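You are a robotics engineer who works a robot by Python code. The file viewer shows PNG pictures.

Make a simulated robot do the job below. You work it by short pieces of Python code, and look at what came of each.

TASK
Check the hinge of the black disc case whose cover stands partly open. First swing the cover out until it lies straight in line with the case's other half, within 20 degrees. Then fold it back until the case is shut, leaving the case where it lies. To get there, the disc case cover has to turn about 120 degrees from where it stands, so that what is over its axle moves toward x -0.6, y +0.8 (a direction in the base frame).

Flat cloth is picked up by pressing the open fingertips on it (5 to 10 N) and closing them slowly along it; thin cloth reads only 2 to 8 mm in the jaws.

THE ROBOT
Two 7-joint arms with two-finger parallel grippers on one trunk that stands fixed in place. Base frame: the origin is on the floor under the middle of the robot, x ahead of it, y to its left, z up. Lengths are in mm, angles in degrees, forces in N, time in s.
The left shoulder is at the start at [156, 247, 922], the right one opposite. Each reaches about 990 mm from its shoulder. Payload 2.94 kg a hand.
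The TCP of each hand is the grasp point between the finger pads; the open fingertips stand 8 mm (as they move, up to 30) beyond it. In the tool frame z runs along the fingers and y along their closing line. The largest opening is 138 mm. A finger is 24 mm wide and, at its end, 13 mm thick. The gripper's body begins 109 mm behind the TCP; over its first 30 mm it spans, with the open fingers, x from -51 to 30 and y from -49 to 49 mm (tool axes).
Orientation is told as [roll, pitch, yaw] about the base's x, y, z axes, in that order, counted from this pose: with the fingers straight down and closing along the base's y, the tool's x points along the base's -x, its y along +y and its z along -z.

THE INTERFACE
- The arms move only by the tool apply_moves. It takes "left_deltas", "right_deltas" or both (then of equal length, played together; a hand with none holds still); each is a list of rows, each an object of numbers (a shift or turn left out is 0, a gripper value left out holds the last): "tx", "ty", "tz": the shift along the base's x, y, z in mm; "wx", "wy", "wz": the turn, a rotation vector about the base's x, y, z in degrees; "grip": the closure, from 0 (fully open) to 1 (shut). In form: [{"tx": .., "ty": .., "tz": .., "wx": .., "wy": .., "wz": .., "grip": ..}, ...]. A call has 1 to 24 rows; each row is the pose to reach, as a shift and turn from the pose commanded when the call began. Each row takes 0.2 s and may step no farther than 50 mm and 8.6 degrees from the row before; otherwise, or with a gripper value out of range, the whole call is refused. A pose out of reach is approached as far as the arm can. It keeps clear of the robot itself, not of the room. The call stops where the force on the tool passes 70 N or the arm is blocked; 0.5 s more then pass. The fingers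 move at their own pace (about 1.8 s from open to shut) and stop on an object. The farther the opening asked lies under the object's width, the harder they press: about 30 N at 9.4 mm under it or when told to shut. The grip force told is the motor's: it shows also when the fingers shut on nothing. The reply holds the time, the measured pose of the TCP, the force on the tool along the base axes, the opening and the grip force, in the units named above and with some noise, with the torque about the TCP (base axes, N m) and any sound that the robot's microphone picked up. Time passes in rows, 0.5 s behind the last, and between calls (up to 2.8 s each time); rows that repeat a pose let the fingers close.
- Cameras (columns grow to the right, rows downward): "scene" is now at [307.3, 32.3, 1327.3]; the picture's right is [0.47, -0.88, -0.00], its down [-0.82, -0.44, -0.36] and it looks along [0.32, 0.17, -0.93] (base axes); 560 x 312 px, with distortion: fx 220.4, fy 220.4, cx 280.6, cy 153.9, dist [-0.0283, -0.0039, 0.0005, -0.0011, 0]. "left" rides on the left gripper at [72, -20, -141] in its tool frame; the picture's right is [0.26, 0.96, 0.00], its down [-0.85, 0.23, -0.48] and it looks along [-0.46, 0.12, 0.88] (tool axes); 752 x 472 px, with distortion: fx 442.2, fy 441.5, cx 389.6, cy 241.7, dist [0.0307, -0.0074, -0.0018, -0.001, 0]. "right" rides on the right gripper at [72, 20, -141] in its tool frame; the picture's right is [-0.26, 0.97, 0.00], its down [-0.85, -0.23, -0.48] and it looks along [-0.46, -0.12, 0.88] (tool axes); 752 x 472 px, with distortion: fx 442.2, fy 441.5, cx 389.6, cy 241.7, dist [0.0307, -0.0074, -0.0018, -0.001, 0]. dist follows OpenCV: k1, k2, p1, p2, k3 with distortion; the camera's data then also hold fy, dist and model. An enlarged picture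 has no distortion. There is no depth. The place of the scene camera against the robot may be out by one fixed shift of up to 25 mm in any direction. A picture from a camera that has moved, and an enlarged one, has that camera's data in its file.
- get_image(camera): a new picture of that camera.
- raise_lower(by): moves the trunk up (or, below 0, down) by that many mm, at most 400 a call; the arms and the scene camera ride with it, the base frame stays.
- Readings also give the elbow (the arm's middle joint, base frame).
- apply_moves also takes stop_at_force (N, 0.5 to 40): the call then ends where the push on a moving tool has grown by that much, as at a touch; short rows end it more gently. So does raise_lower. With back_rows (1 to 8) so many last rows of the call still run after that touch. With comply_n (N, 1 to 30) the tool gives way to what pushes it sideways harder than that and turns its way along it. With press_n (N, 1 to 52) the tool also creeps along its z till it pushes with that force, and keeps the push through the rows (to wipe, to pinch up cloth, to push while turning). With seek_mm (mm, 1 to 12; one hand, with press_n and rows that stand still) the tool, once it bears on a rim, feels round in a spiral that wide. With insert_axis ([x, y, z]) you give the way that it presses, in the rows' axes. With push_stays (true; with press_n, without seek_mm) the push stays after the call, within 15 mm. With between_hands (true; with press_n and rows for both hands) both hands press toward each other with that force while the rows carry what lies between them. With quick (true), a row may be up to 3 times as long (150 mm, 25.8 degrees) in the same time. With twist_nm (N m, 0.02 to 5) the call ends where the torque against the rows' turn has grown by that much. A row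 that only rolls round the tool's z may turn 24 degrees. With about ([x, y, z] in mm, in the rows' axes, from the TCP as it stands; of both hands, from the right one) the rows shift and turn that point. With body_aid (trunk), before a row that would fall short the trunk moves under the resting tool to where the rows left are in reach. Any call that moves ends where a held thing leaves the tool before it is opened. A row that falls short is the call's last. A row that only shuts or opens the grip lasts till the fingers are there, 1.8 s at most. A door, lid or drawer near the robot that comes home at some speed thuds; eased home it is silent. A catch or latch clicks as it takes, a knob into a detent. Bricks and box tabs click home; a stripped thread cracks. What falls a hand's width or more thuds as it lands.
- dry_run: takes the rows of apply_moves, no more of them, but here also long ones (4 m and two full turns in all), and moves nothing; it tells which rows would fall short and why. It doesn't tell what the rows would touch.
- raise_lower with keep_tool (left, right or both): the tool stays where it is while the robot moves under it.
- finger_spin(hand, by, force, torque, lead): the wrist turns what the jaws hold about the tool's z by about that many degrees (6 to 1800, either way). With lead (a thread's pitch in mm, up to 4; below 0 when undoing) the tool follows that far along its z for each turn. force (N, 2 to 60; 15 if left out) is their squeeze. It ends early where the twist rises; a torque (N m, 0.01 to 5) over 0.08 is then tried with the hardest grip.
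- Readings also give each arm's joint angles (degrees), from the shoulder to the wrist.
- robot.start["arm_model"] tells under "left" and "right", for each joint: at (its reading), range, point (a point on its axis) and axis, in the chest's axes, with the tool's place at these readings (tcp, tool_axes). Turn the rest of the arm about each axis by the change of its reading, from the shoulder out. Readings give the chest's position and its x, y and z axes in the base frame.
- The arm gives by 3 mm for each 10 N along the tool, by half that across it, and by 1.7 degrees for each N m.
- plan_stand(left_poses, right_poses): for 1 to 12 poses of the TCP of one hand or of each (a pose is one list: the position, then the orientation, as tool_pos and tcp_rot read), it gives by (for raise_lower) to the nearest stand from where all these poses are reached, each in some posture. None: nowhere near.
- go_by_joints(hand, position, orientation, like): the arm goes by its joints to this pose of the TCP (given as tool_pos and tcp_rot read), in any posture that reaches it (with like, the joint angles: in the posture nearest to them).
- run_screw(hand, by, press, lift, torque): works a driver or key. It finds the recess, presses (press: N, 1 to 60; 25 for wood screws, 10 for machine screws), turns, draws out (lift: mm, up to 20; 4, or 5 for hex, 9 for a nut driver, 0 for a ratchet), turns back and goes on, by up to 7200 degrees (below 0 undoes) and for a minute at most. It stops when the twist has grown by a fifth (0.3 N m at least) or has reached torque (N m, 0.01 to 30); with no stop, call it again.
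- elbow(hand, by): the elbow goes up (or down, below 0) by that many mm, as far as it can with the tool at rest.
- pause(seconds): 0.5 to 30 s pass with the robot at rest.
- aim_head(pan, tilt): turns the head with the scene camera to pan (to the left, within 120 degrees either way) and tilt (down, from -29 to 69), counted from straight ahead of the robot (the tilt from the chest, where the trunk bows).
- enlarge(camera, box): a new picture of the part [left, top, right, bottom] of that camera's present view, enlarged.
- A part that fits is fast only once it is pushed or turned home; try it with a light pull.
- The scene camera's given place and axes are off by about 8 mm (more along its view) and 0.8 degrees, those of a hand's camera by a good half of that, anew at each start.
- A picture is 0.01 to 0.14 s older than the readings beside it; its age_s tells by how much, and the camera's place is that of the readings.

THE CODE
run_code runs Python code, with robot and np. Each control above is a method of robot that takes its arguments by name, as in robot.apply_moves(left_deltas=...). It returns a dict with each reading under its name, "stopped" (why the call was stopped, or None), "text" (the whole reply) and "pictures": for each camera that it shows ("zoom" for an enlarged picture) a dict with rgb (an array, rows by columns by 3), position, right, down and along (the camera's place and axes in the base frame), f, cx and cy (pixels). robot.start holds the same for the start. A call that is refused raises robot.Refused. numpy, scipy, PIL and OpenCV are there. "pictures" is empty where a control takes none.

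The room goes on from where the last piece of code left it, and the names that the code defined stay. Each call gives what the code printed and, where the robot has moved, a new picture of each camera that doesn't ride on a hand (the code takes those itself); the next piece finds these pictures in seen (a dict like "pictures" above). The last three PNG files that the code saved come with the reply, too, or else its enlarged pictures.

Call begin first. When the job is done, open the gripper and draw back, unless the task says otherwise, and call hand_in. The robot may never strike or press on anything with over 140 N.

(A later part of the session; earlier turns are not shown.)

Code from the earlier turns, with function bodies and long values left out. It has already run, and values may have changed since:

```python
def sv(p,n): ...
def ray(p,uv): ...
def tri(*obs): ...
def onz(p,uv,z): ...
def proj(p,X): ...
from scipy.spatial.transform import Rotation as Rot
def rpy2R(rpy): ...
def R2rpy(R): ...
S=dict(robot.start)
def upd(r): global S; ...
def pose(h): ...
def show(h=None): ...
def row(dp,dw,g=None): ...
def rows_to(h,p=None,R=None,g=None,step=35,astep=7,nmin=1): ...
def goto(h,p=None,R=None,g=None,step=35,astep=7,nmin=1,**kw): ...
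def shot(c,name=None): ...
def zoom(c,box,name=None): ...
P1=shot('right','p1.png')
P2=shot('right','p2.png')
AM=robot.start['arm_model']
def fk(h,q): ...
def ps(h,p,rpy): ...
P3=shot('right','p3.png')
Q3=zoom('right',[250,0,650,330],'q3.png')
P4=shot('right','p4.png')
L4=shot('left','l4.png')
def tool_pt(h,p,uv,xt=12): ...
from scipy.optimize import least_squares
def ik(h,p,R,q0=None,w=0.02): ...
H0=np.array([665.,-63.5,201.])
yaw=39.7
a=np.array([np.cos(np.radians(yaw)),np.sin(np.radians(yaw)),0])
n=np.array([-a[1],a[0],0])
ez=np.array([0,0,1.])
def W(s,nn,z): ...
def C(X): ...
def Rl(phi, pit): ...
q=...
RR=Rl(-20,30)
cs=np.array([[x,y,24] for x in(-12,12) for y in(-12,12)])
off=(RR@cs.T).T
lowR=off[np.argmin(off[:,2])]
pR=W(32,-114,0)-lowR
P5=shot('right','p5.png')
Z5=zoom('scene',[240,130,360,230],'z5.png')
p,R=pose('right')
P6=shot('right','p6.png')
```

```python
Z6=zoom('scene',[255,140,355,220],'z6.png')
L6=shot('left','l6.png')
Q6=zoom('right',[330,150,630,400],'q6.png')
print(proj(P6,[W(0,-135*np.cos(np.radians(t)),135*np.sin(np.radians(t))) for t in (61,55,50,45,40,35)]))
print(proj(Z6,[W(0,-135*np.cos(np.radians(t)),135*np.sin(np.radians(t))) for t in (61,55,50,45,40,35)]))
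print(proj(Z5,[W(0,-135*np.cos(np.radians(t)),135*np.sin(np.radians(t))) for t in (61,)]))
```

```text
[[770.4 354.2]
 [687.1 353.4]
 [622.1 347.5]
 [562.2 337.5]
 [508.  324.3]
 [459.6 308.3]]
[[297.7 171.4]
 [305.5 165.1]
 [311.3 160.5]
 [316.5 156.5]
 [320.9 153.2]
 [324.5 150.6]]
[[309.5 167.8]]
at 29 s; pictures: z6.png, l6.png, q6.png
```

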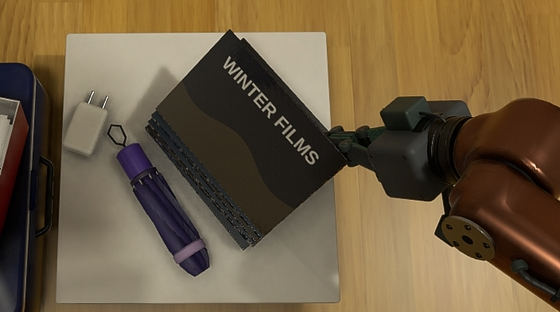

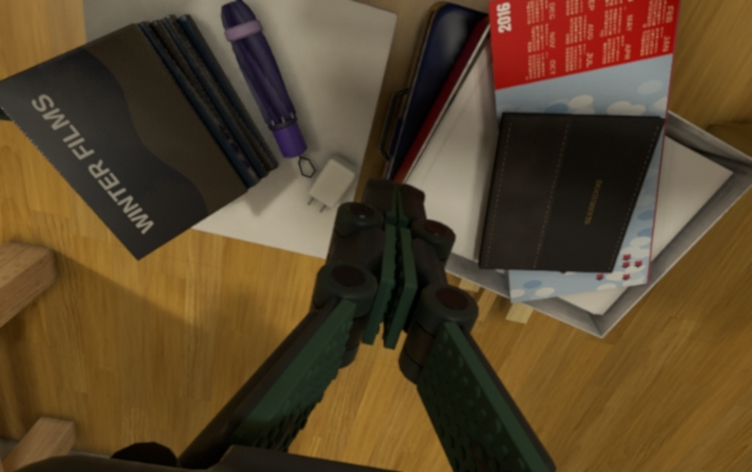

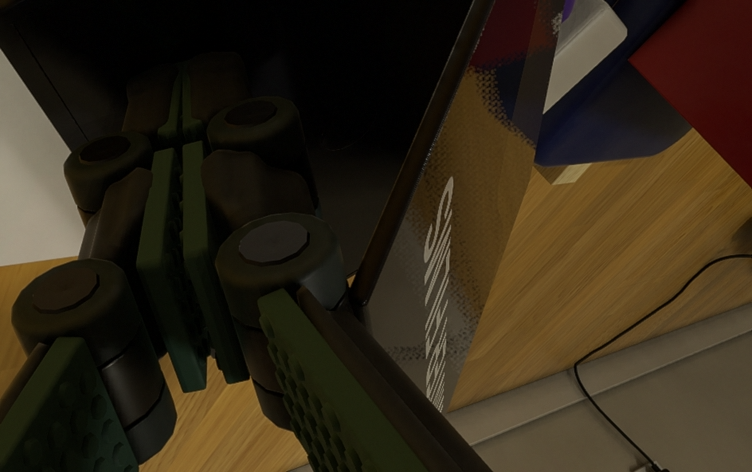

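```python
def edge(s,th,r=135): 
    t=np.radians(th);return W(s,-r*np.cos(t),r*np.sin(t))
def play(h,poses,base,g=None,**kw):
    p0,Ra=base
    rs=[row(p-p0,Rot.from_matrix(R@Ra.T).as_rotvec(degrees=True),g) for p,R in poses]
    r=upd(robot.apply_moves(**{h+'_deltas':rs},**kw))
    if r['stopped']:print('STOP',r['stopped'])
    return r
def ease(n): 
    u=np.arange(1,n+1)/n;return u-0.7*np.sin(2*np.pi*u)/(2*np.pi)
print('F1 now',C(onz(P6,(270,160),201)))
p0,Ra=pose('right')
K=Ra.T@(edge(0,36)-p0);print(K)
def path1(u):
    R=Rot.from_rotvec(-a*np.radians(25*u)).as_matrix()@Ra
    return edge(12*u,36+52*u,135-2*min(1,5*u))-R@K,R
play('right',[path1(0.5*u) for u in ease(20)],path1(0));show('right')
P7=shot('right','p7.png');L7=shot('left','l7.png')
Z7=zoom('scene',[255,140,355,220],'z7.png')
```

```text
F1 now [  -1.5 -134.9    0. ]
[  3.2  21.  -54.3]
right pos [741.3, -100.6, 268.1] rot [8.7, -29.5, 35.1] F [0.3, -0.5, 0.4] T [-0.03, 0.03, 0.03] w 0.0 ff 22.4 q [46.4, 45.6, -45.6, 112.5, 31.2, -56.9, 25.1] elb [358.9, -462.6, 552.3]
stopped None
at 33 s; pictures: scene, p7.png, l7.png, z7.png
```

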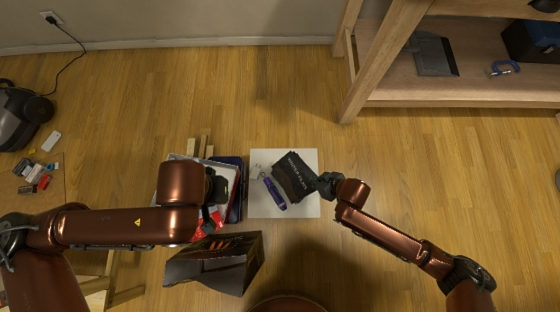

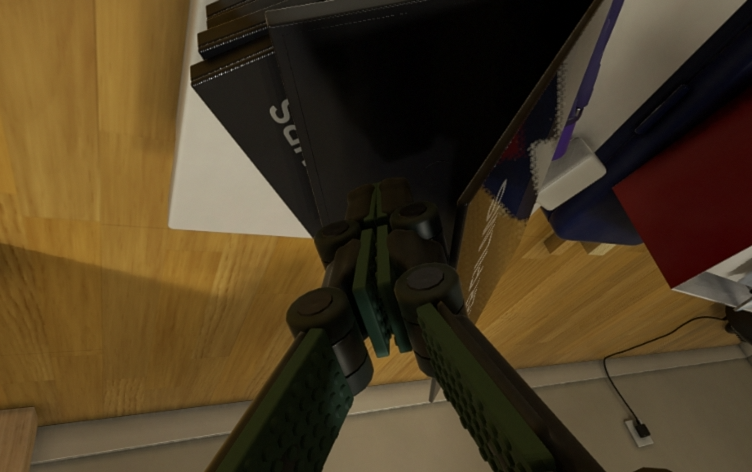

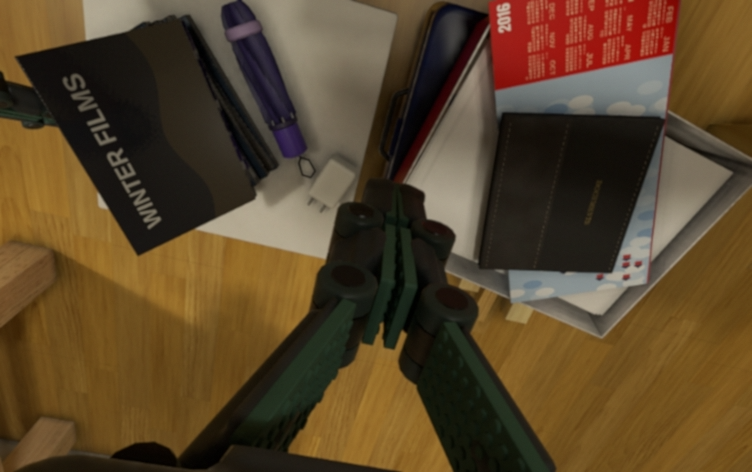

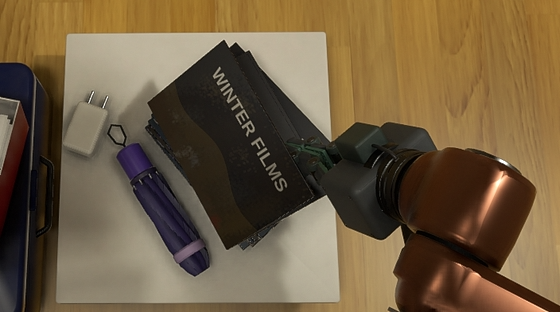

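```python
def corr_cam(p,Xs,uvs,wt=0.1):
    def mk(x):
        R=Rot.from_rotvec(x[3:]*np.pi/180).as_matrix();q=dict(p)
        q['position']=np.array(p['position'])+x[:3]
        for k in('right','down','along'):q[k]=R@np.array(p[k])
        return q
    s=least_squares(lambda x:np.r_[(proj(mk(x),Xs)-np.array(uvs)).ravel(),wt*x[:3],wt*10*x[3:]],np.zeros(6))
    print('corr',s.x,'res',np.abs(s.fun[:-6]).max());return mk(s.x)
tFR,tNR,tNL,tFL=[929,-158,120],[596,-157,118],[596,177,118],[930,175,120]
Zc=corr_cam(Z6,[tFR,tNR,tNL,tFL,W(0,0,3),W(190,0,3),edge(0,36),edge(190,36)],[(326,32),(340,302),(56,303),(67,33),(251,247),(156,109),(346,164),(231,29)])
Lc=corr_cam(L6,[tNL,W(0,0,3),W(190,0,3),edge(190,36)],[(397,14),(137,23),(249,186),(139,260)])
print('A',[C(x) if i==0 else x for i,x in enumerate(tri((Zc,(225,40)),(Lc,(138,254)),(P7,(431,403))))])
print('B',[C(x) if i==0 else x for i,x in enumerate(tri((Zc,(315,197)),(Lc,(16,56)),(P7,(460,203))))])
print('H1',[C(x) if i==0 else x for i,x in enumerate(tri((Zc,(225,249)),(Lc,(178,16))))])
print('H2',[C(x) if i==0 else x for i,x in enumerate(tri((Zc,(147,103)),(Lc,(255,196))))])
for z in (0,10,20,30,40):print(z,'F1',C(onz(P7,(268,24),201+z)),'F2',C(onz(Zc,(237,43),201+z)))
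Q7=zoom('right',[170,0,470,250],'q7.png')
Z7b=zoom('scene',[270,145,330,210],'z7b.png')
```

```text
corr [31.  -2.1 -5.9  1.3  1.   0.5] res 9.947391758414483
corr [ 3.9 -0.7 12.3  0.   0.  -0.6] res 4.159742385894816
A [array([180.8, -94.6,  94.4]), [2.9, 0.8, 3.3]]
B [array([ -4.8, -57.4,  94. ]), [3.1, 1.4, 4.3]]
H1 [array([14.7, 38.5,  3. ]), [2.4, 2.4]]
H2 [array([200.3,   0.7,  -0.1]), [0.5, 0.5]]
0 F1 [-14.4 -89.5   0. ] F2 [ 189.7 -126.5    0. ]
10 F1 [-19.7 -88.1  10. ] F2 [ 187.5 -124.2   10. ]
20 F1 [-24.9 -86.6  20. ] F2 [ 185.4 -121.9   20. ]
30 F1 [-30.2 -85.1  30. ] F2 [ 183.3 -119.7   30. ]
40 F1 [-35.4 -83.7  40. ] F2 [ 181.2 -117.4   40. ]
at 33 s; pictures: q7.png, z7b.png
```

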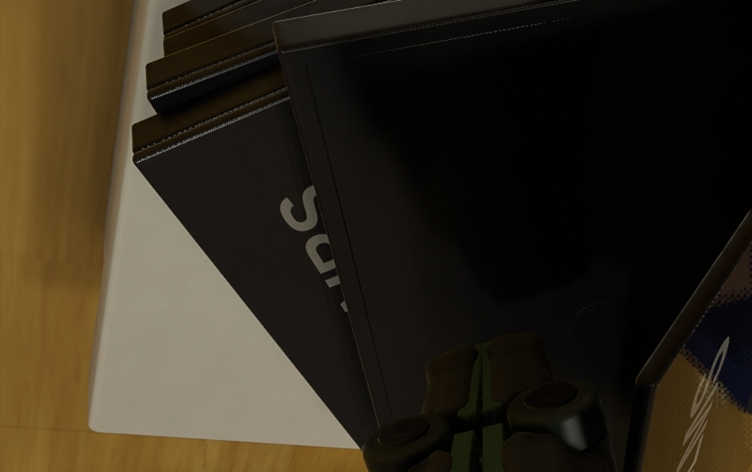

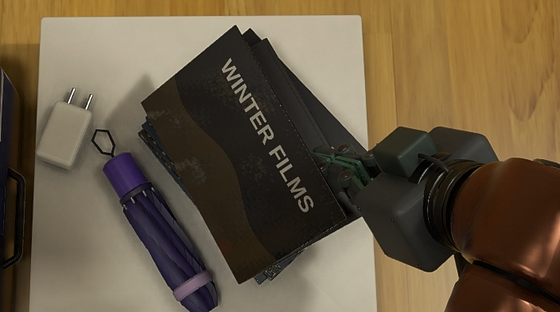

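```python
H00,a0,n0,yaw0=H0.copy(),a.copy(),n.copy(),yaw
def W0(s,nn,z): return H00+s*a0+nn*n0+z*ez
def C0(X): X=np.array(X)-H00; return np.array([X@a0,X@n0,X[2]])
def setframe(h,y):
    global H0,a,n,yaw
    H0=np.array(h,float);yaw=y;a=np.array([np.cos(np.radians(y)),np.sin(np.radians(y)),0]);n=np.array([-a[1],a[0],0])
setframe(W0(13,39,0),yaw0-11.8)
def Rf(phi): return Rot.from_rotvec(-a*np.radians(phi)).as_matrix()@rpy2R([0,0,yaw-90])
RF=Rf(35)
tipF=np.array([-12,0,8.])
pF=W(95,0,-2)-RF@tipF
q,e=ik('left',pF,RF);print(q,e,fk('left',q)[2])
pre=pF+n*45+ez*70
print(robot.dry_run(left_deltas=rows_to('left',pre,RF))['text'])
goto('left',[700,130,420],Rf(20),g=0);show('left')
goto('left',pre,RF,g=0,step=20);show()
L8=shot('left','l8.png')
Z8=zoom('scene',[235,130,355,230],'z8.png')
```

```text
[ 61.4  46.5 -73.4  98.7  26.2 -33.1  21.1] 0.021661182871486717 [[280.3 175.7 813.6]
 [302.2 246.2 811.6]
 [356.5 312.6 739.1]
 [493.4 442.2 554.2]
 [537.3 358.9 488.1]
 [658.4 162.3 409.2]
 [673.1 134.5 364.1]]
every row is in reach
left pos [702.3, 126.8, 420.1] rot [-0.4, -20.0, -62.1] F [0.9, 0.1, 0.2] T [0.0, 0.02, -0.01] w 137.4 ff 0.0 q [66.5, 66.8, -52.9, 134.8, 54.9, -71.4, 17.9] elb [429.2, 530.0, 699.9]
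stopped None
left pos [705.0, 74.9, 271.1] rot [0.1, -35.4, -62.2] F [-0.1, -0.7, -0.2] T [-0.04, -0.01, 0.03] w 137.4 ff 0.1 q [48.7, 51.5, -54.5, 115.1, 32.9, -45.9, 7.7] elb [367.8, 488.5, 577.7]
right pos [740.7, -98.5, 271.4] rot [8.4, -30.0, 35.6] F [-0.6, 0.6, -0.4] T [-0.01, 0.0, -0.03] w 0.0 ff 22.7 q [46.4, 45.5, -45.7, 112.3, 31.2, -56.5, 24.6] elb [357.5, -462.8, 549.3]
stopped None
at 38 s; pictures: scene, l8.png, z8.png
```

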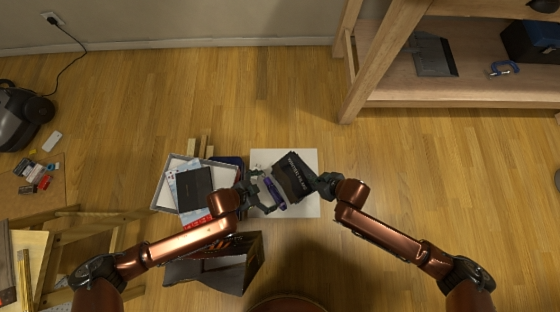

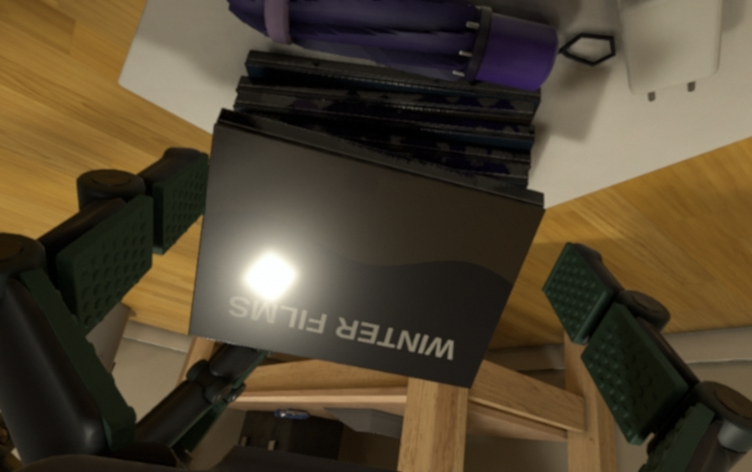

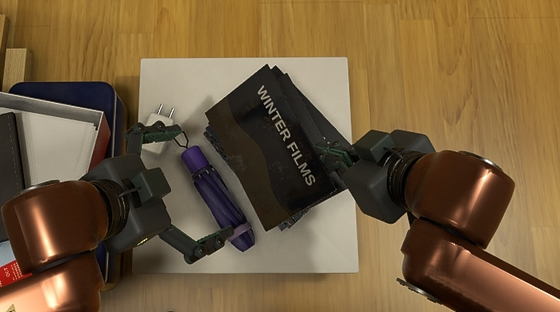

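```python
def case_pts(x,kind):
    # x: hx,hy,hz,yaw,theta ; kind list of (part,s,r,t)
    h=np.array(x[:3]);y=np.radians(x[3]);t=np.radians(x[4])
    aa=np.array([np.cos(y),np.sin(y),0]);nn=np.array([-aa[1],aa[0],0])
    c=-nn*np.cos(t)+ez*np.sin(t);o=nn*np.sin(t)+ez*np.cos(t)
    return np.array([h+s*aa+(r*c+k*o if part=='c' else -r*nn+k*ez) for part,s,r,k in kind])
def fit(obs,x0,wz=0):
    def f(x):
        return np.concatenate([(proj(p,case_pts(x,k))-np.array(uv)).ravel() for p,k,uv in obs]+[[wz*(x[2]-201)]])
    s=least_squares(f,x0);print('fit',s.x,'C0',C0(s.x[:3]),'res',np.abs(s.fun).max().round(1));return s.x
x=fit([(L8,[('c',0,0,3),('c',190,0,3),('c',190,135,3),('c',0,135,3),('b',0,0,-11),('b',190,0,-11)],[(215,124),(544,209),(471,388),(190,334),(221,109),(543,193)])],[*H0,yaw,44])
x2=fit([(P7,[('b',0,135,0),('c',190,135,0),('c',0,135,0)],[(268,24),(431,403),(460,203)])],[*H0,yaw,44],wz=3)
for uv in [(207,153),(571,242)]: print(tool_pt('left',L8,uv,12))
for uv in [(543,288)]: print(tool_pt('left',L8,uv,-12))
Q8=zoom('left',[130,20,590,260],'q8.png')
P8=shot('right','p8.png')
```

```text
fit [650.1 -25.3 194.2  28.   41.6] C0 [12.9 39.  -6.8] res 1.3
fit [647.8 -22.7 201.1  28.1  43.6] C0 [12.8 42.4  0.1] res 1.0
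[ 12.  -69.9   9.5]
[12.  69.3 11.3]
[-12.   69.1  13.4]
at 38 s; pictures: q8.png, p8.png
```

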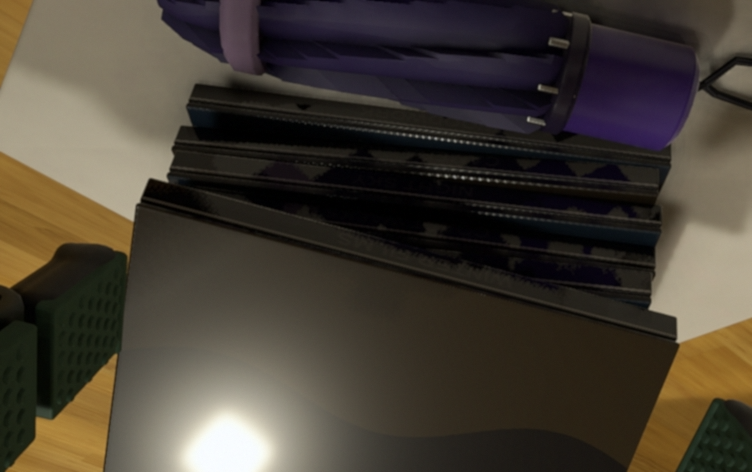

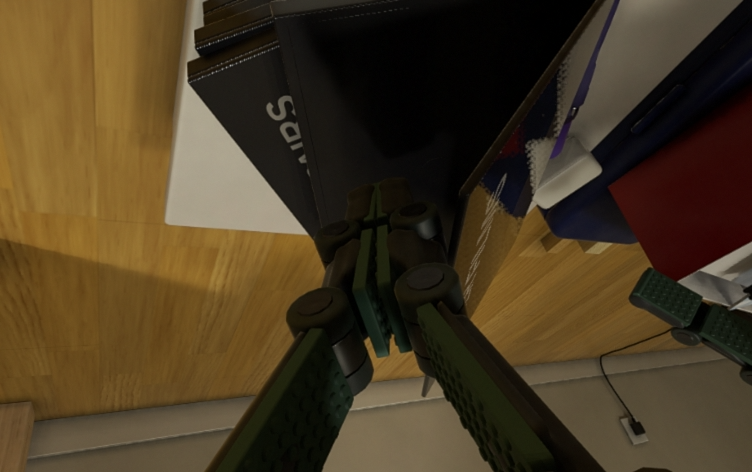

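```python
setframe([649,-24.5,199],28.0)
RF=Rf(35)
pF=W(95,0,-4)-RF@tipF
goto('left',pF+n*13+ez*2,RF,step=10);show()
upd(robot.pause(seconds=0.5));show()
L9=shot('left','l9.png');P9=shot('right','p9.png')
p,R=pose('left');print([C(p+R@[-12,y,8]) for y in(-75,75)])
print(proj(L9,[W(0,0,-5),W(190,0,-5)]))
Z9=zoom('scene',[255,140,335,220],'z9.png')
```

```text
left pos [720.2, 43.7, 196.1] rot [0.0, -34.7, -62.0] F [-0.2, 0.4, -0.3] T [0.05, 0.02, 0.02] w 137.4 ff 0.1 q [50.1, 41.4, -57.0, 99.9, 31.2, -41.3, 3.4] elb [375.8, 432.2, 539.4]
right pos [741.4, -99.1, 269.0] rot [8.5, -29.6, 35.2] F [0.3, -0.4, -0.4] T [-0.05, -0.01, 0.04] w 0.0 ff 22.4 q [46.4, 45.5, -45.5, 112.4, 31.1, -56.8, 24.8] elb [357.5, -462.8, 549.3]
stopped None
left pos [720.0, 41.9, 197.0] rot [0.1, -35.2, -62.4] F [-0.1, 0.6, 0.0] T [0.01, 0.01, -0.01] w 137.4 ff 0.0 q [50.2, 41.3, -57.0, 99.4, 31.6, -40.5, 2.9] elb [376.8, 432.2, 539.1]
right pos [739.7, -98.8, 270.2] rot [8.5, -30.1, 35.7] F [-0.1, 0.1, -0.8] T [0.01, 0.0, -0.02] w 0.0 ff 22.8 q [46.6, 45.4, -45.6, 112.0, 31.6, -56.3, 24.3] elb [361.5, -459.0, 551.3]
stopped None
[array([18.8, 11.3, -1.7]), array([168.8,  10.4,  -1.5])]
[[143.1 203.7]
 [591.3 306.6]]
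at 41 s; pictures: scene, l9.png, p9.png, z9.png
```

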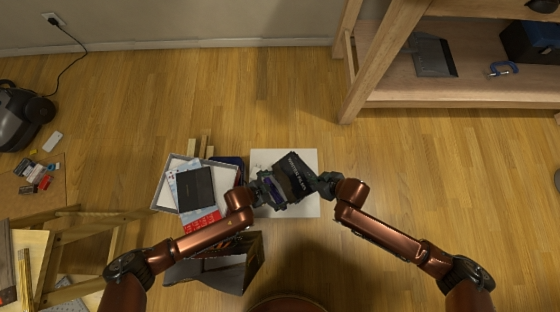

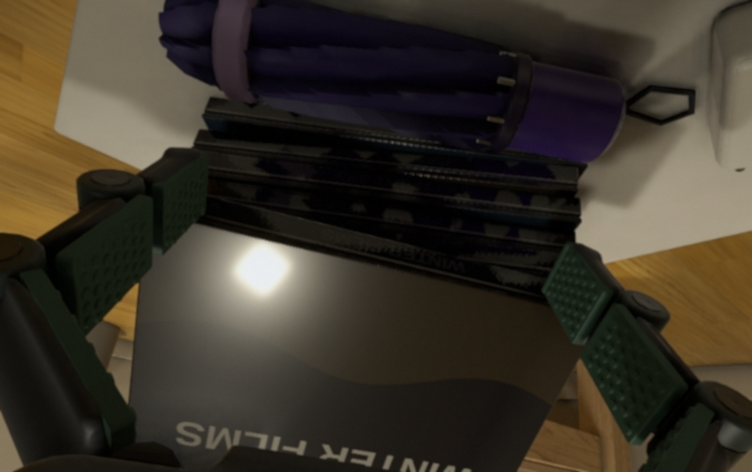

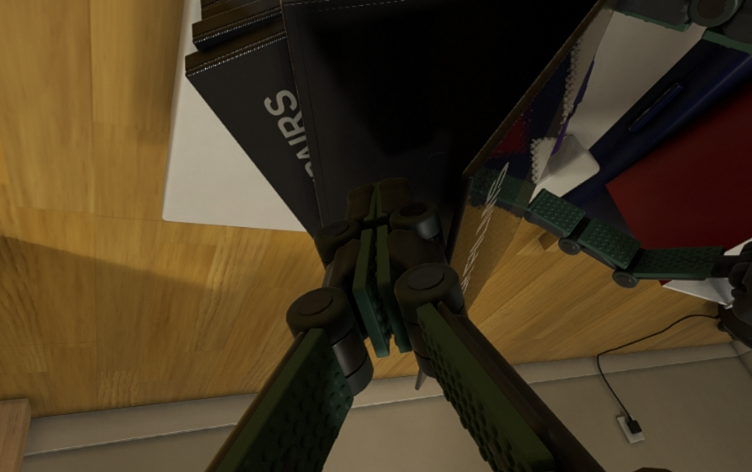

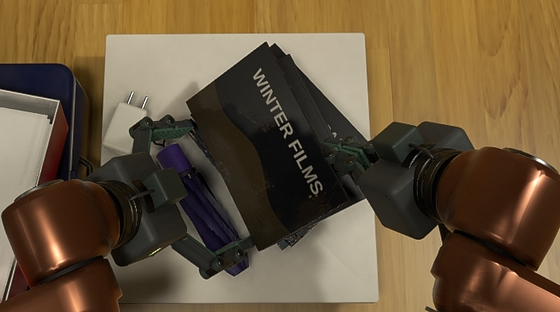

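```python
d=-n*9-ez*2
upd(robot.apply_moves(left_deltas=[row(d*u,[0,0,0]) for u in (.25,.5,.75,1)],stop_at_force=4));show('left')
p,R=pose('left');print([C(p+R@[-12,y,8]) for y in(-75,75)])
p0,Ra=pose('right')
th0=40
K=Ra.T@(edge(30,th0)-p0);print('K',K)
def path2(u):
    R=Rot.from_rotvec(-a*np.radians(8*u)).as_matrix()@Ra
    return edge(30,th0+(88-th0)*u)-R@K,R
play('right',[path2(0.35*u) for u in ease(14)],path2(0));show()
L10=shot('left','l10.png');P10=shot('right','p10.png')
Z10=zoom('scene',[255,140,335,220],'z10.png')
```

```text
left pos [725.3, 35.8, 192.0] rot [-0.5, -34.7, -61.7] F [-1.0, -1.2, -0.4] T [-0.02, -0.03, 0.03] w 137.4 ff 0.1 q [51.0, 40.5, -57.2, 98.7, 31.9, -41.3, 3.2] elb [381.2, 426.8, 539.5]
stopped None
[array([20.7,  3. , -6.2]), array([170.7,   3. ,  -7.3])]
K [  4.9  10.6 -18.7]
left pos [725.4, 35.5, 191.8] rot [-0.5, -34.7, -61.7] F [1.1, 0.2, 0.8] T [-0.01, -0.01, 0.0] w 137.4 ff 0.0 q [51.0, 40.4, -57.2, 98.7, 31.9, -41.3, 3.2] elb [381.2, 426.8, 539.5]
right pos [727.8, -73.0, 296.2] rot [5.5, -29.0, 37.0] F [0.4, 0.5, -0.1] T [0.04, 0.04, 0.02] w 0.0 ff 22.5 q [47.8, 43.6, -47.6, 117.3, 25.8, -64.1, 29.4] elb [366.9, -452.3, 545.9]
stopped None
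at 47 s; pictures: scene, l10.png, p10.png, z10.png
```

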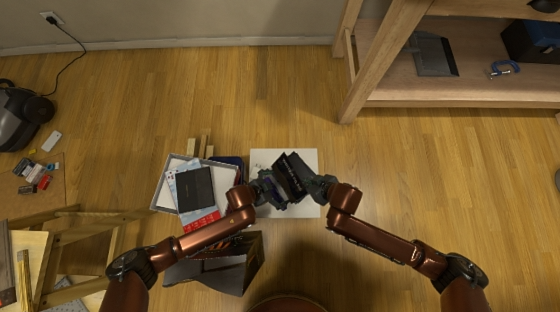

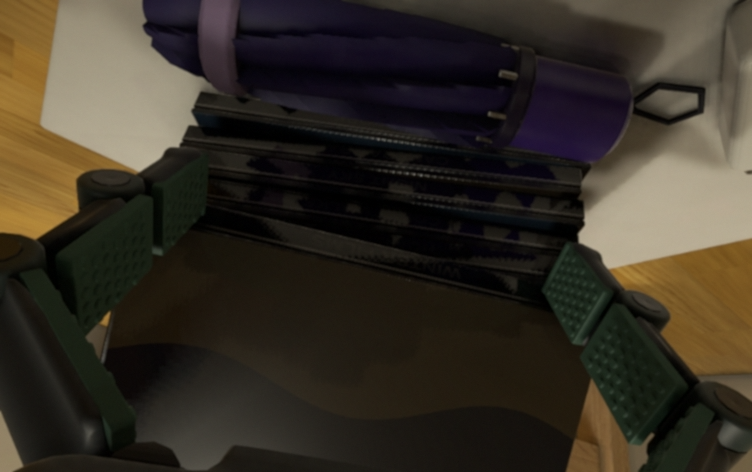

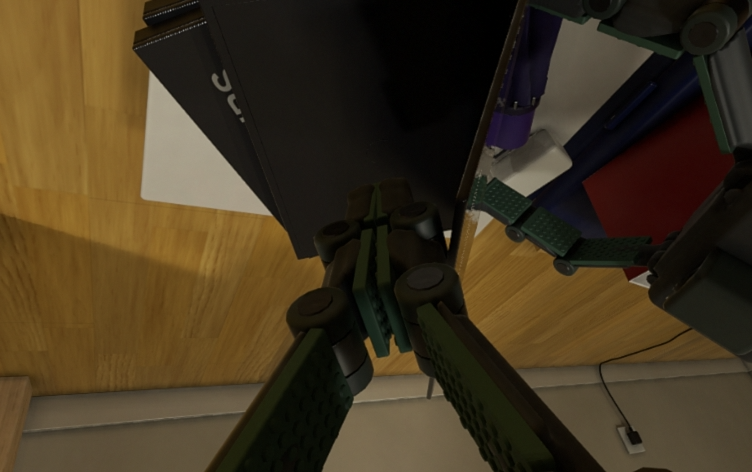

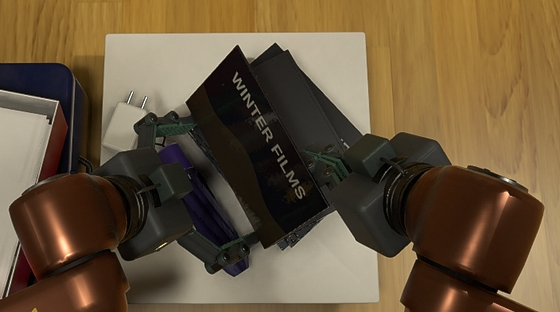

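```python
play('right',[path2(0.35+0.55*u) for u in ease(20)],path2(0.35));show()
L11=shot('left','l11.png');P11=shot('right','p11.png')
Z11=zoom('scene',[255,140,335,220],'z11.png')
```

```text
left pos [725.8, 35.8, 192.2] rot [0.2, -34.7, -62.0] F [-0.4, 0.1, -0.9] T [-0.02, 0.02, 0.03] w 137.4 ff 0.0 q [51.2, 40.1, -57.3, 97.7, 31.8, -40.9, 3.1] elb [379.8, 425.0, 540.4]
right pos [702.4, -22.9, 318.1] rot [0.2, -28.8, 39.5] F [-0.6, -0.4, -0.8] T [-0.01, 0.02, 0.02] w 0.0 ff 22.1 q [50.6, 37.2, -53.7, 119.8, 16.2, -74.1, 35.4] elb [378.3, -412.1, 525.3]
stopped None
at 52 s; pictures: scene, l11.png, p11.png, z11.png
```

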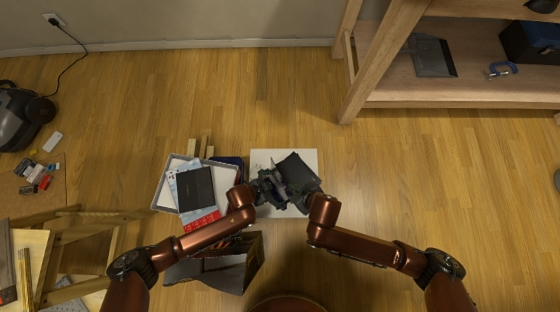

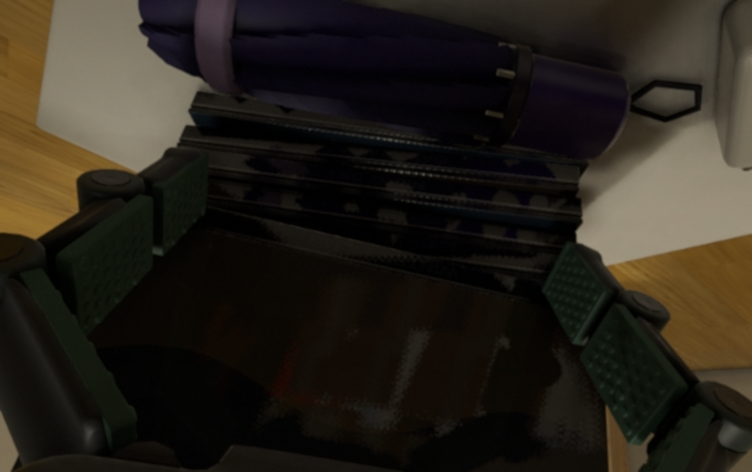

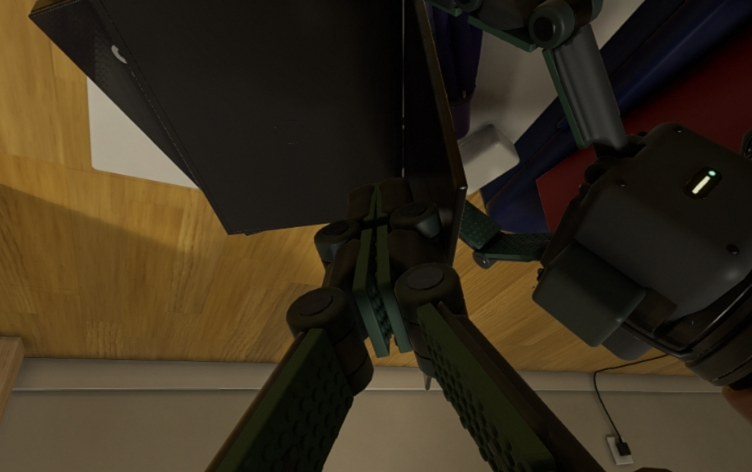

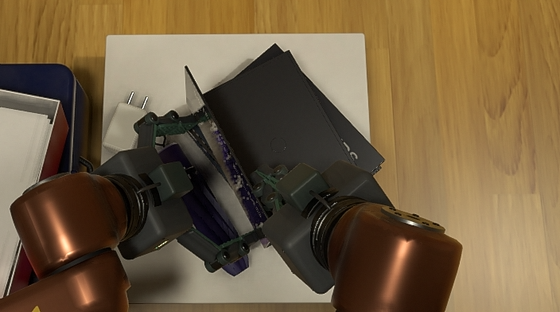

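```python
x=fit([(P11,[('c',190,135,0),('c',0,135,0),('b',190,135,0)],[(428,390),(457,188),(246,235)])],[*H0,yaw,84],wz=3)
d=-n*20
upd(robot.apply_moves(right_deltas=[row(d*u,[0,0,0]) for u in ease(8)]))
upd(robot.pause(seconds=2));show('right')
P12=shot('right','p12.png')
```

```text
fit [644.9 -12.  201.1  28.2  82.5] C0 [17.4 52.4  0.1] res 0.8
right pos [709.8, -42.1, 318.7] rot [0.4, -28.7, 39.4] F [-0.6, -0.7, 0.1] T [-0.02, 0.02, -0.01] w 0.0 ff 22.6 q [50.2, 39.7, -52.0, 120.4, 18.3, -72.8, 34.0] elb [378.3, -426.2, 536.3]
stopped None
at 56 s; pictures: scene, p12.png
```

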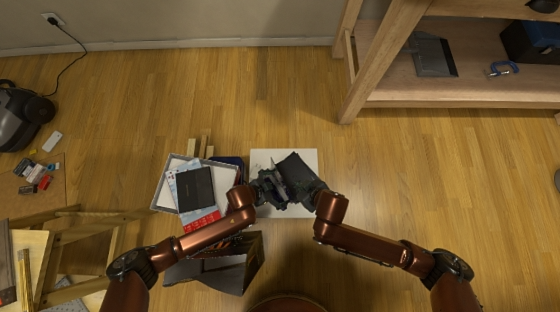

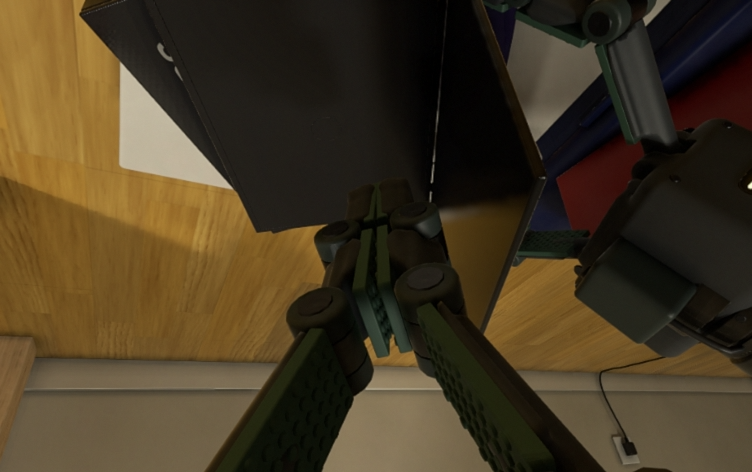

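```python
RRv=Rot.from_rotvec(a0*np.radians(12)).as_matrix()@rpy2R([0,-22,yaw0])
goto('right',W0(10,-110,150),RRv,step=15);show('right')
upd(robot.pause(seconds=0.5))
P13=shot('right','p13.png')
Z13=zoom('scene',[255,140,335,220],'z13.png')
Q13=zoom('right',[330,0,752,265],'q13.png')
```

```text
right pos [745.5, -140.0, 348.5] rot [13.1, -21.2, 34.8] F [0.1, -0.3, 0.7] T [0.02, -0.01, -0.02] w 0.0 ff 22.8 q [52.9, 55.2, -39.3, 120.3, 53.0, -69.1, 23.8] elb [391.5, -502.1, 610.7]
stopped None
at 59 s; pictures: scene, p13.png, z13.png, q13.png
```

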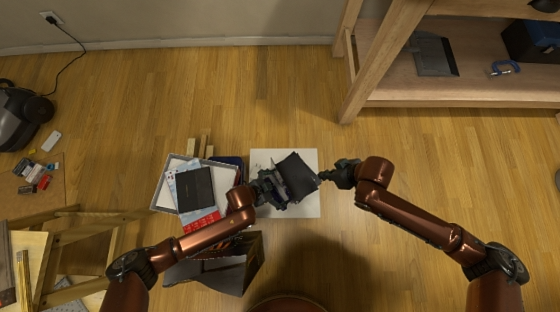

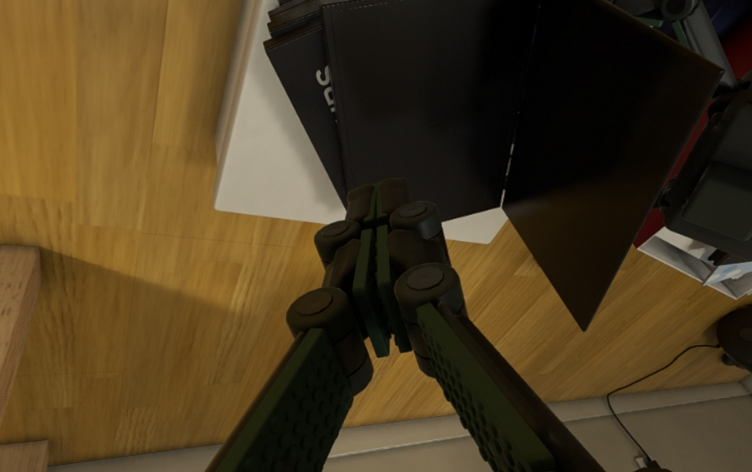

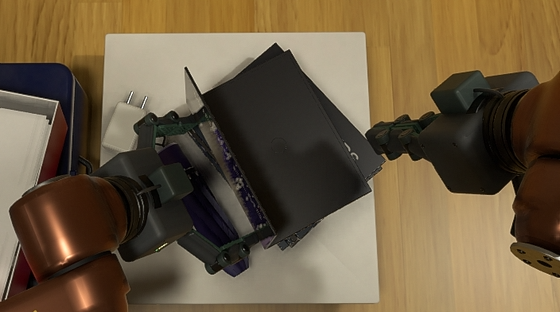

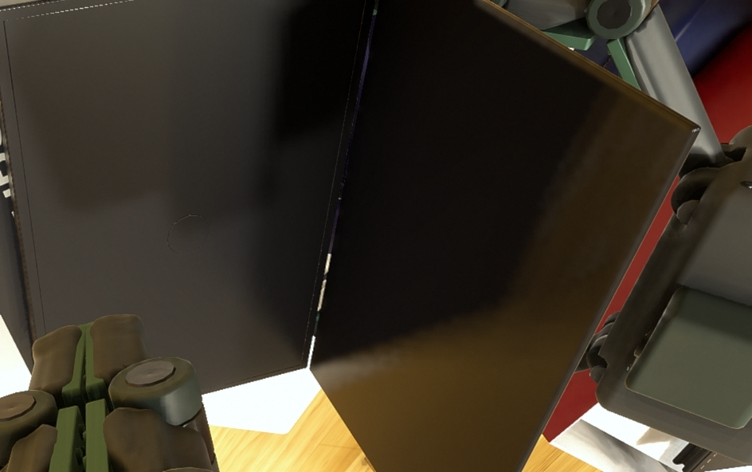

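```python
x=fit([(P13,[('c',190,135,0),('c',0,135,0),('b',0,135,0),('b',190,0,0)],[(585,332),(720,71),(321,8),(501,207)])],[*H0,yaw,84],wz=1)
p0,Ra=pose('left')
mid=p0+Ra@tipF;print('fence mid',C0(mid),[C0(p0+Ra@[-12,y,8]) for y in(-75,75)])
tgt=W0(92,2,0);tgt[2]=mid[2]+1
dy=yaw0-x[3]
def path3(u):
    R=Rot.from_rotvec(ez*np.radians(dy*u)).as_matrix()@Ra
    return mid+(tgt-mid)*u-R@tipF,R
play('left',[path3(0.75*u) for u in ease(20)],path3(0),stop_at_force=4);show('left')
P14=shot('right','p14.png');L14=shot('left','l14.png')
Z14=zoom('scene',[255,140,335,220],'z14.png')
```

```text
fit [652.1 -22.9 200.3  28.2  87.6] C0 [16.  39.5 -0.7] res 1.0
fence mid [106.4  24.1  -9.2] [array([32.9, 39.1, -9.1]), array([179.9,   9. ,  -9.3])]
left pos [725.0, 13.7, 193.1] rot [-0.1, -34.5, -53.2] F [-0.4, 0.4, 0.6] T [0.02, -0.02, 0.0] w 137.4 ff 0.6 q [47.4, 34.1, -54.1, 98.0, 19.5, -45.8, 13.8] elb [358.5, 395.8, 508.0]
stopped None
at 64 s; pictures: scene, p14.png, l14.png, z14.png
```

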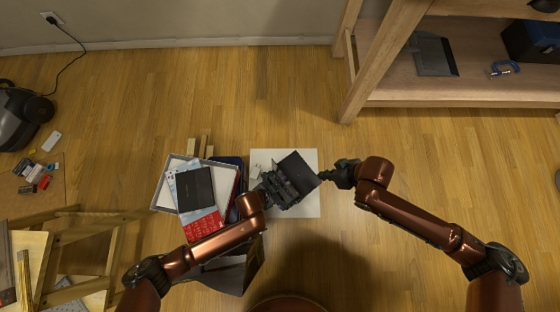

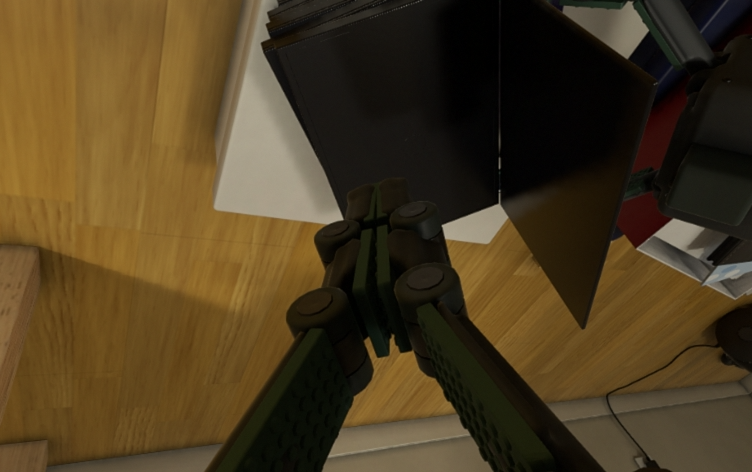

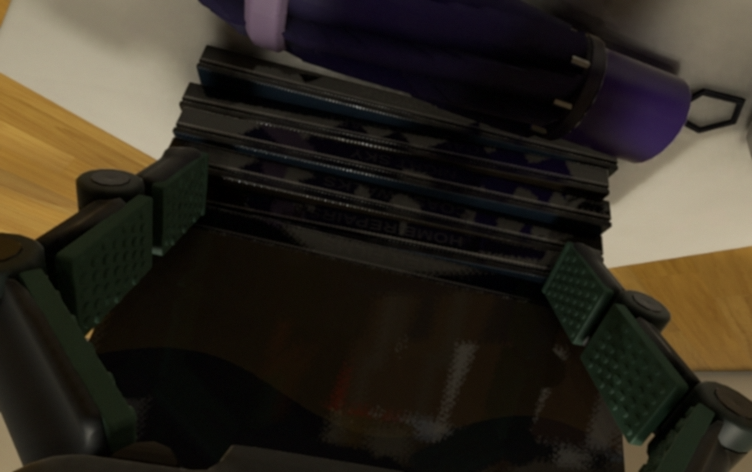

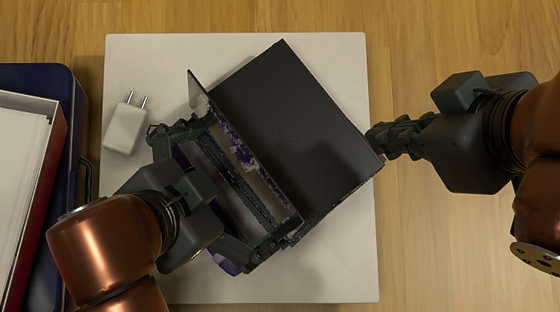

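```python
def path3b(u):
    p,R=path3(u);return p+ez*2*(u-0.75)/0.25,R
play('left',[path3b(0.75+0.25*u) for u in ease(8)],path3b(0.75),stop_at_force=3);show('left')
P15=shot('right','p15.png')
print(proj(P15,[W0(0,-135,0),W0(190,0,0)]))
Q15=zoom('right',[230,0,430,126],'q15.png')
```

```text
left pos [725.3, 7.8, 193.7] rot [0.3, -34.8, -50.7] F [0.1, -1.2, 0.1] T [0.01, 0.03, 0.0] w 137.4 ff 0.3 q [46.3, 31.9, -52.9, 97.8, 16.0, -47.2, 16.4] elb [351.1, 386.9, 500.9]
stopped None
[[258.3  57.5]
 [500.6 198.9]]
at 66 s; pictures: scene, p15.png, q15.png
```

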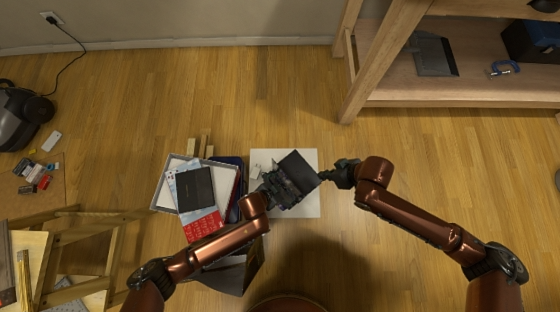

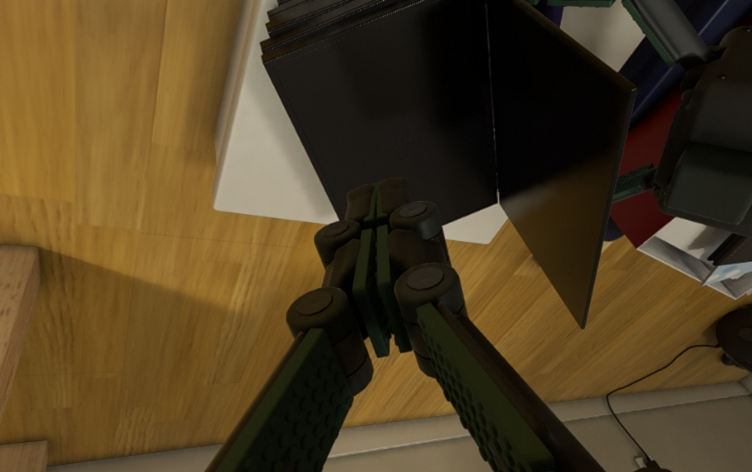

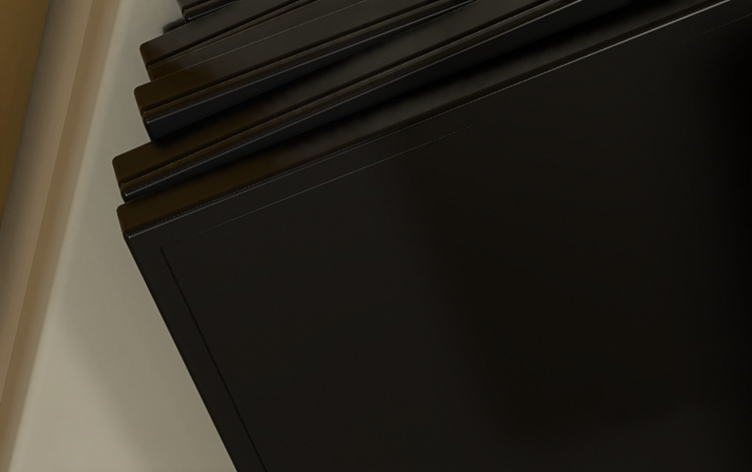

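```python
x=fit([(P15,[('c',190,135,0),('c',0,135,0),('b',0,135,0),('b',190,0,0)],[(584,329),(632,91),(263.5,63),(498,203)])],[*H00,yaw0,87],wz=1)
setframe([x[0],x[1],201],x[3])
off=(RRv@cs.T).T;lowR=off[np.argmin(off[:,2])];print(cs[np.argmin(off[:,2])],lowR)
pR=W(42,-110,0)-lowR
goto('right',pR+[0,0,14],RRv,step=15);show('right')
r=upd(robot.apply_moves(right_deltas=[row([0,0,-z],[0,0,0]) for z in np.arange(2,24,1.2)],stop_at_force=2.5));show('right')
p,R=pose('right');print('tip',C(p+lowR))
P16=shot('right','p16.png')
```

```text
fit [669.1 -59.1 200.3  39.1  88. ] C0 [ 5.9  0.7 -0.7] res 1.3
[ 12 -12  24] [  2.3  -6.1 -28.7]
right pos [767.8, -116.2, 243.2] rot [13.0, -21.2, 34.7] F [1.3, 0.4, -0.5] T [0.0, -0.02, 0.01] w 0.0 ff 23.0 q [53.7, 44.7, -45.0, 102.4, 47.2, -60.9, 16.8] elb [399.1, -449.2, 567.3]
stopped None
right pos [768.1, -114.2, 228.7] rot [12.8, -21.2, 34.6] F [-0.5, 1.0, 3.2] T [0.03, -0.01, 0.06] w 0.0 ff 22.7 q [52.7, 42.7, -44.1, 100.1, 46.2, -60.4, 15.0] elb [394.4, -434.8, 555.7]
stopped stopped in row 15 (right hand): the force on the tool changed by as much as was asked; the commanded pose now lies on the row's line, as far along as the tool got
tip [  40.1 -111.4   -1. ]
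at 72 s; pictures: scene, p16.png
```

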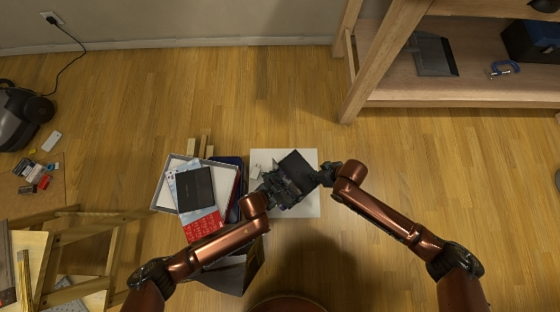

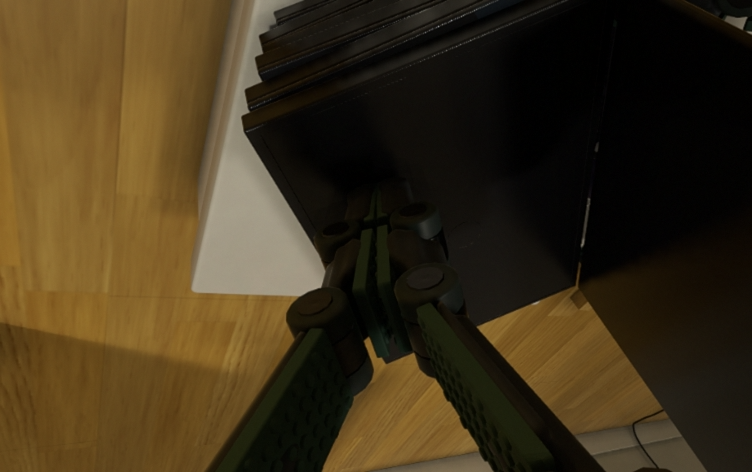

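```python
try:
    r=upd(robot.apply_moves(right_deltas=[{} if False else row([0,0,0],[0,0,0])]*6,press_n=6,insert_axis=[0,0,-1],push_stays=True));print(r['text'][-400:])
except robot.Refused as e: print('REF',e)
show('right')
p,R=pose('left')
goto('left',p+n*30+ez*25,None,step=8);show()
P17=shot('right','p17.png')
```

```text
_grip_width: 0.0
right_finger_force: 22.5
right_joint angles: [53.0, 42.3, -44.3, 98.7, 46.6, -59.8, 14.1]
right_elbow: [397.0, -435.0, 556.4]
right joints allow a turn about the tool's z of: [210.0, -330.0]
trunk travel left (down, up): [0.0, 734.0]
chest position: [254.8, -0.4, 825.3]
chest axes: [[0.8273, 0.0001, -0.5617], [-0.0001, 1.0, 0.0], [0.5617, 0.0, 0.8273]]
head pan, tilt: [-0.1, 66.0]
right pos [768.0, -113.9, 228.6] rot [12.6, -21.7, 34.9] F [-0.5, 0.6, 3.8] T [0.02, 0.05, 0.0] w 0.0 ff 22.5 q [53.0, 42.3, -44.3, 98.7, 46.6, -59.8, 14.1] elb [397.0, -435.0, 556.4]
stopped None
left pos [706.5, 29.4, 219.3] rot [0.6, -35.0, -51.1] F [0.4, 0.3, -0.3] T [-0.04, -0.02, -0.02] w 137.4 ff 0.0 q [44.7, 35.5, -52.6, 102.1, 18.1, -48.2, 16.5] elb [343.0, 408.4, 507.0]
right pos [766.8, -114.4, 228.4] rot [12.7, -21.6, 35.1] F [-0.3, -0.6, 3.6] T [-0.02, 0.02, 0.01] w 0.0 ff 22.7 q [54.2, 41.3, -44.9, 95.4, 48.6, -59.2, 12.1] elb [406.6, -427.5, 556.4]
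stopped None
at 78 s; pictures: scene, p17.png
```

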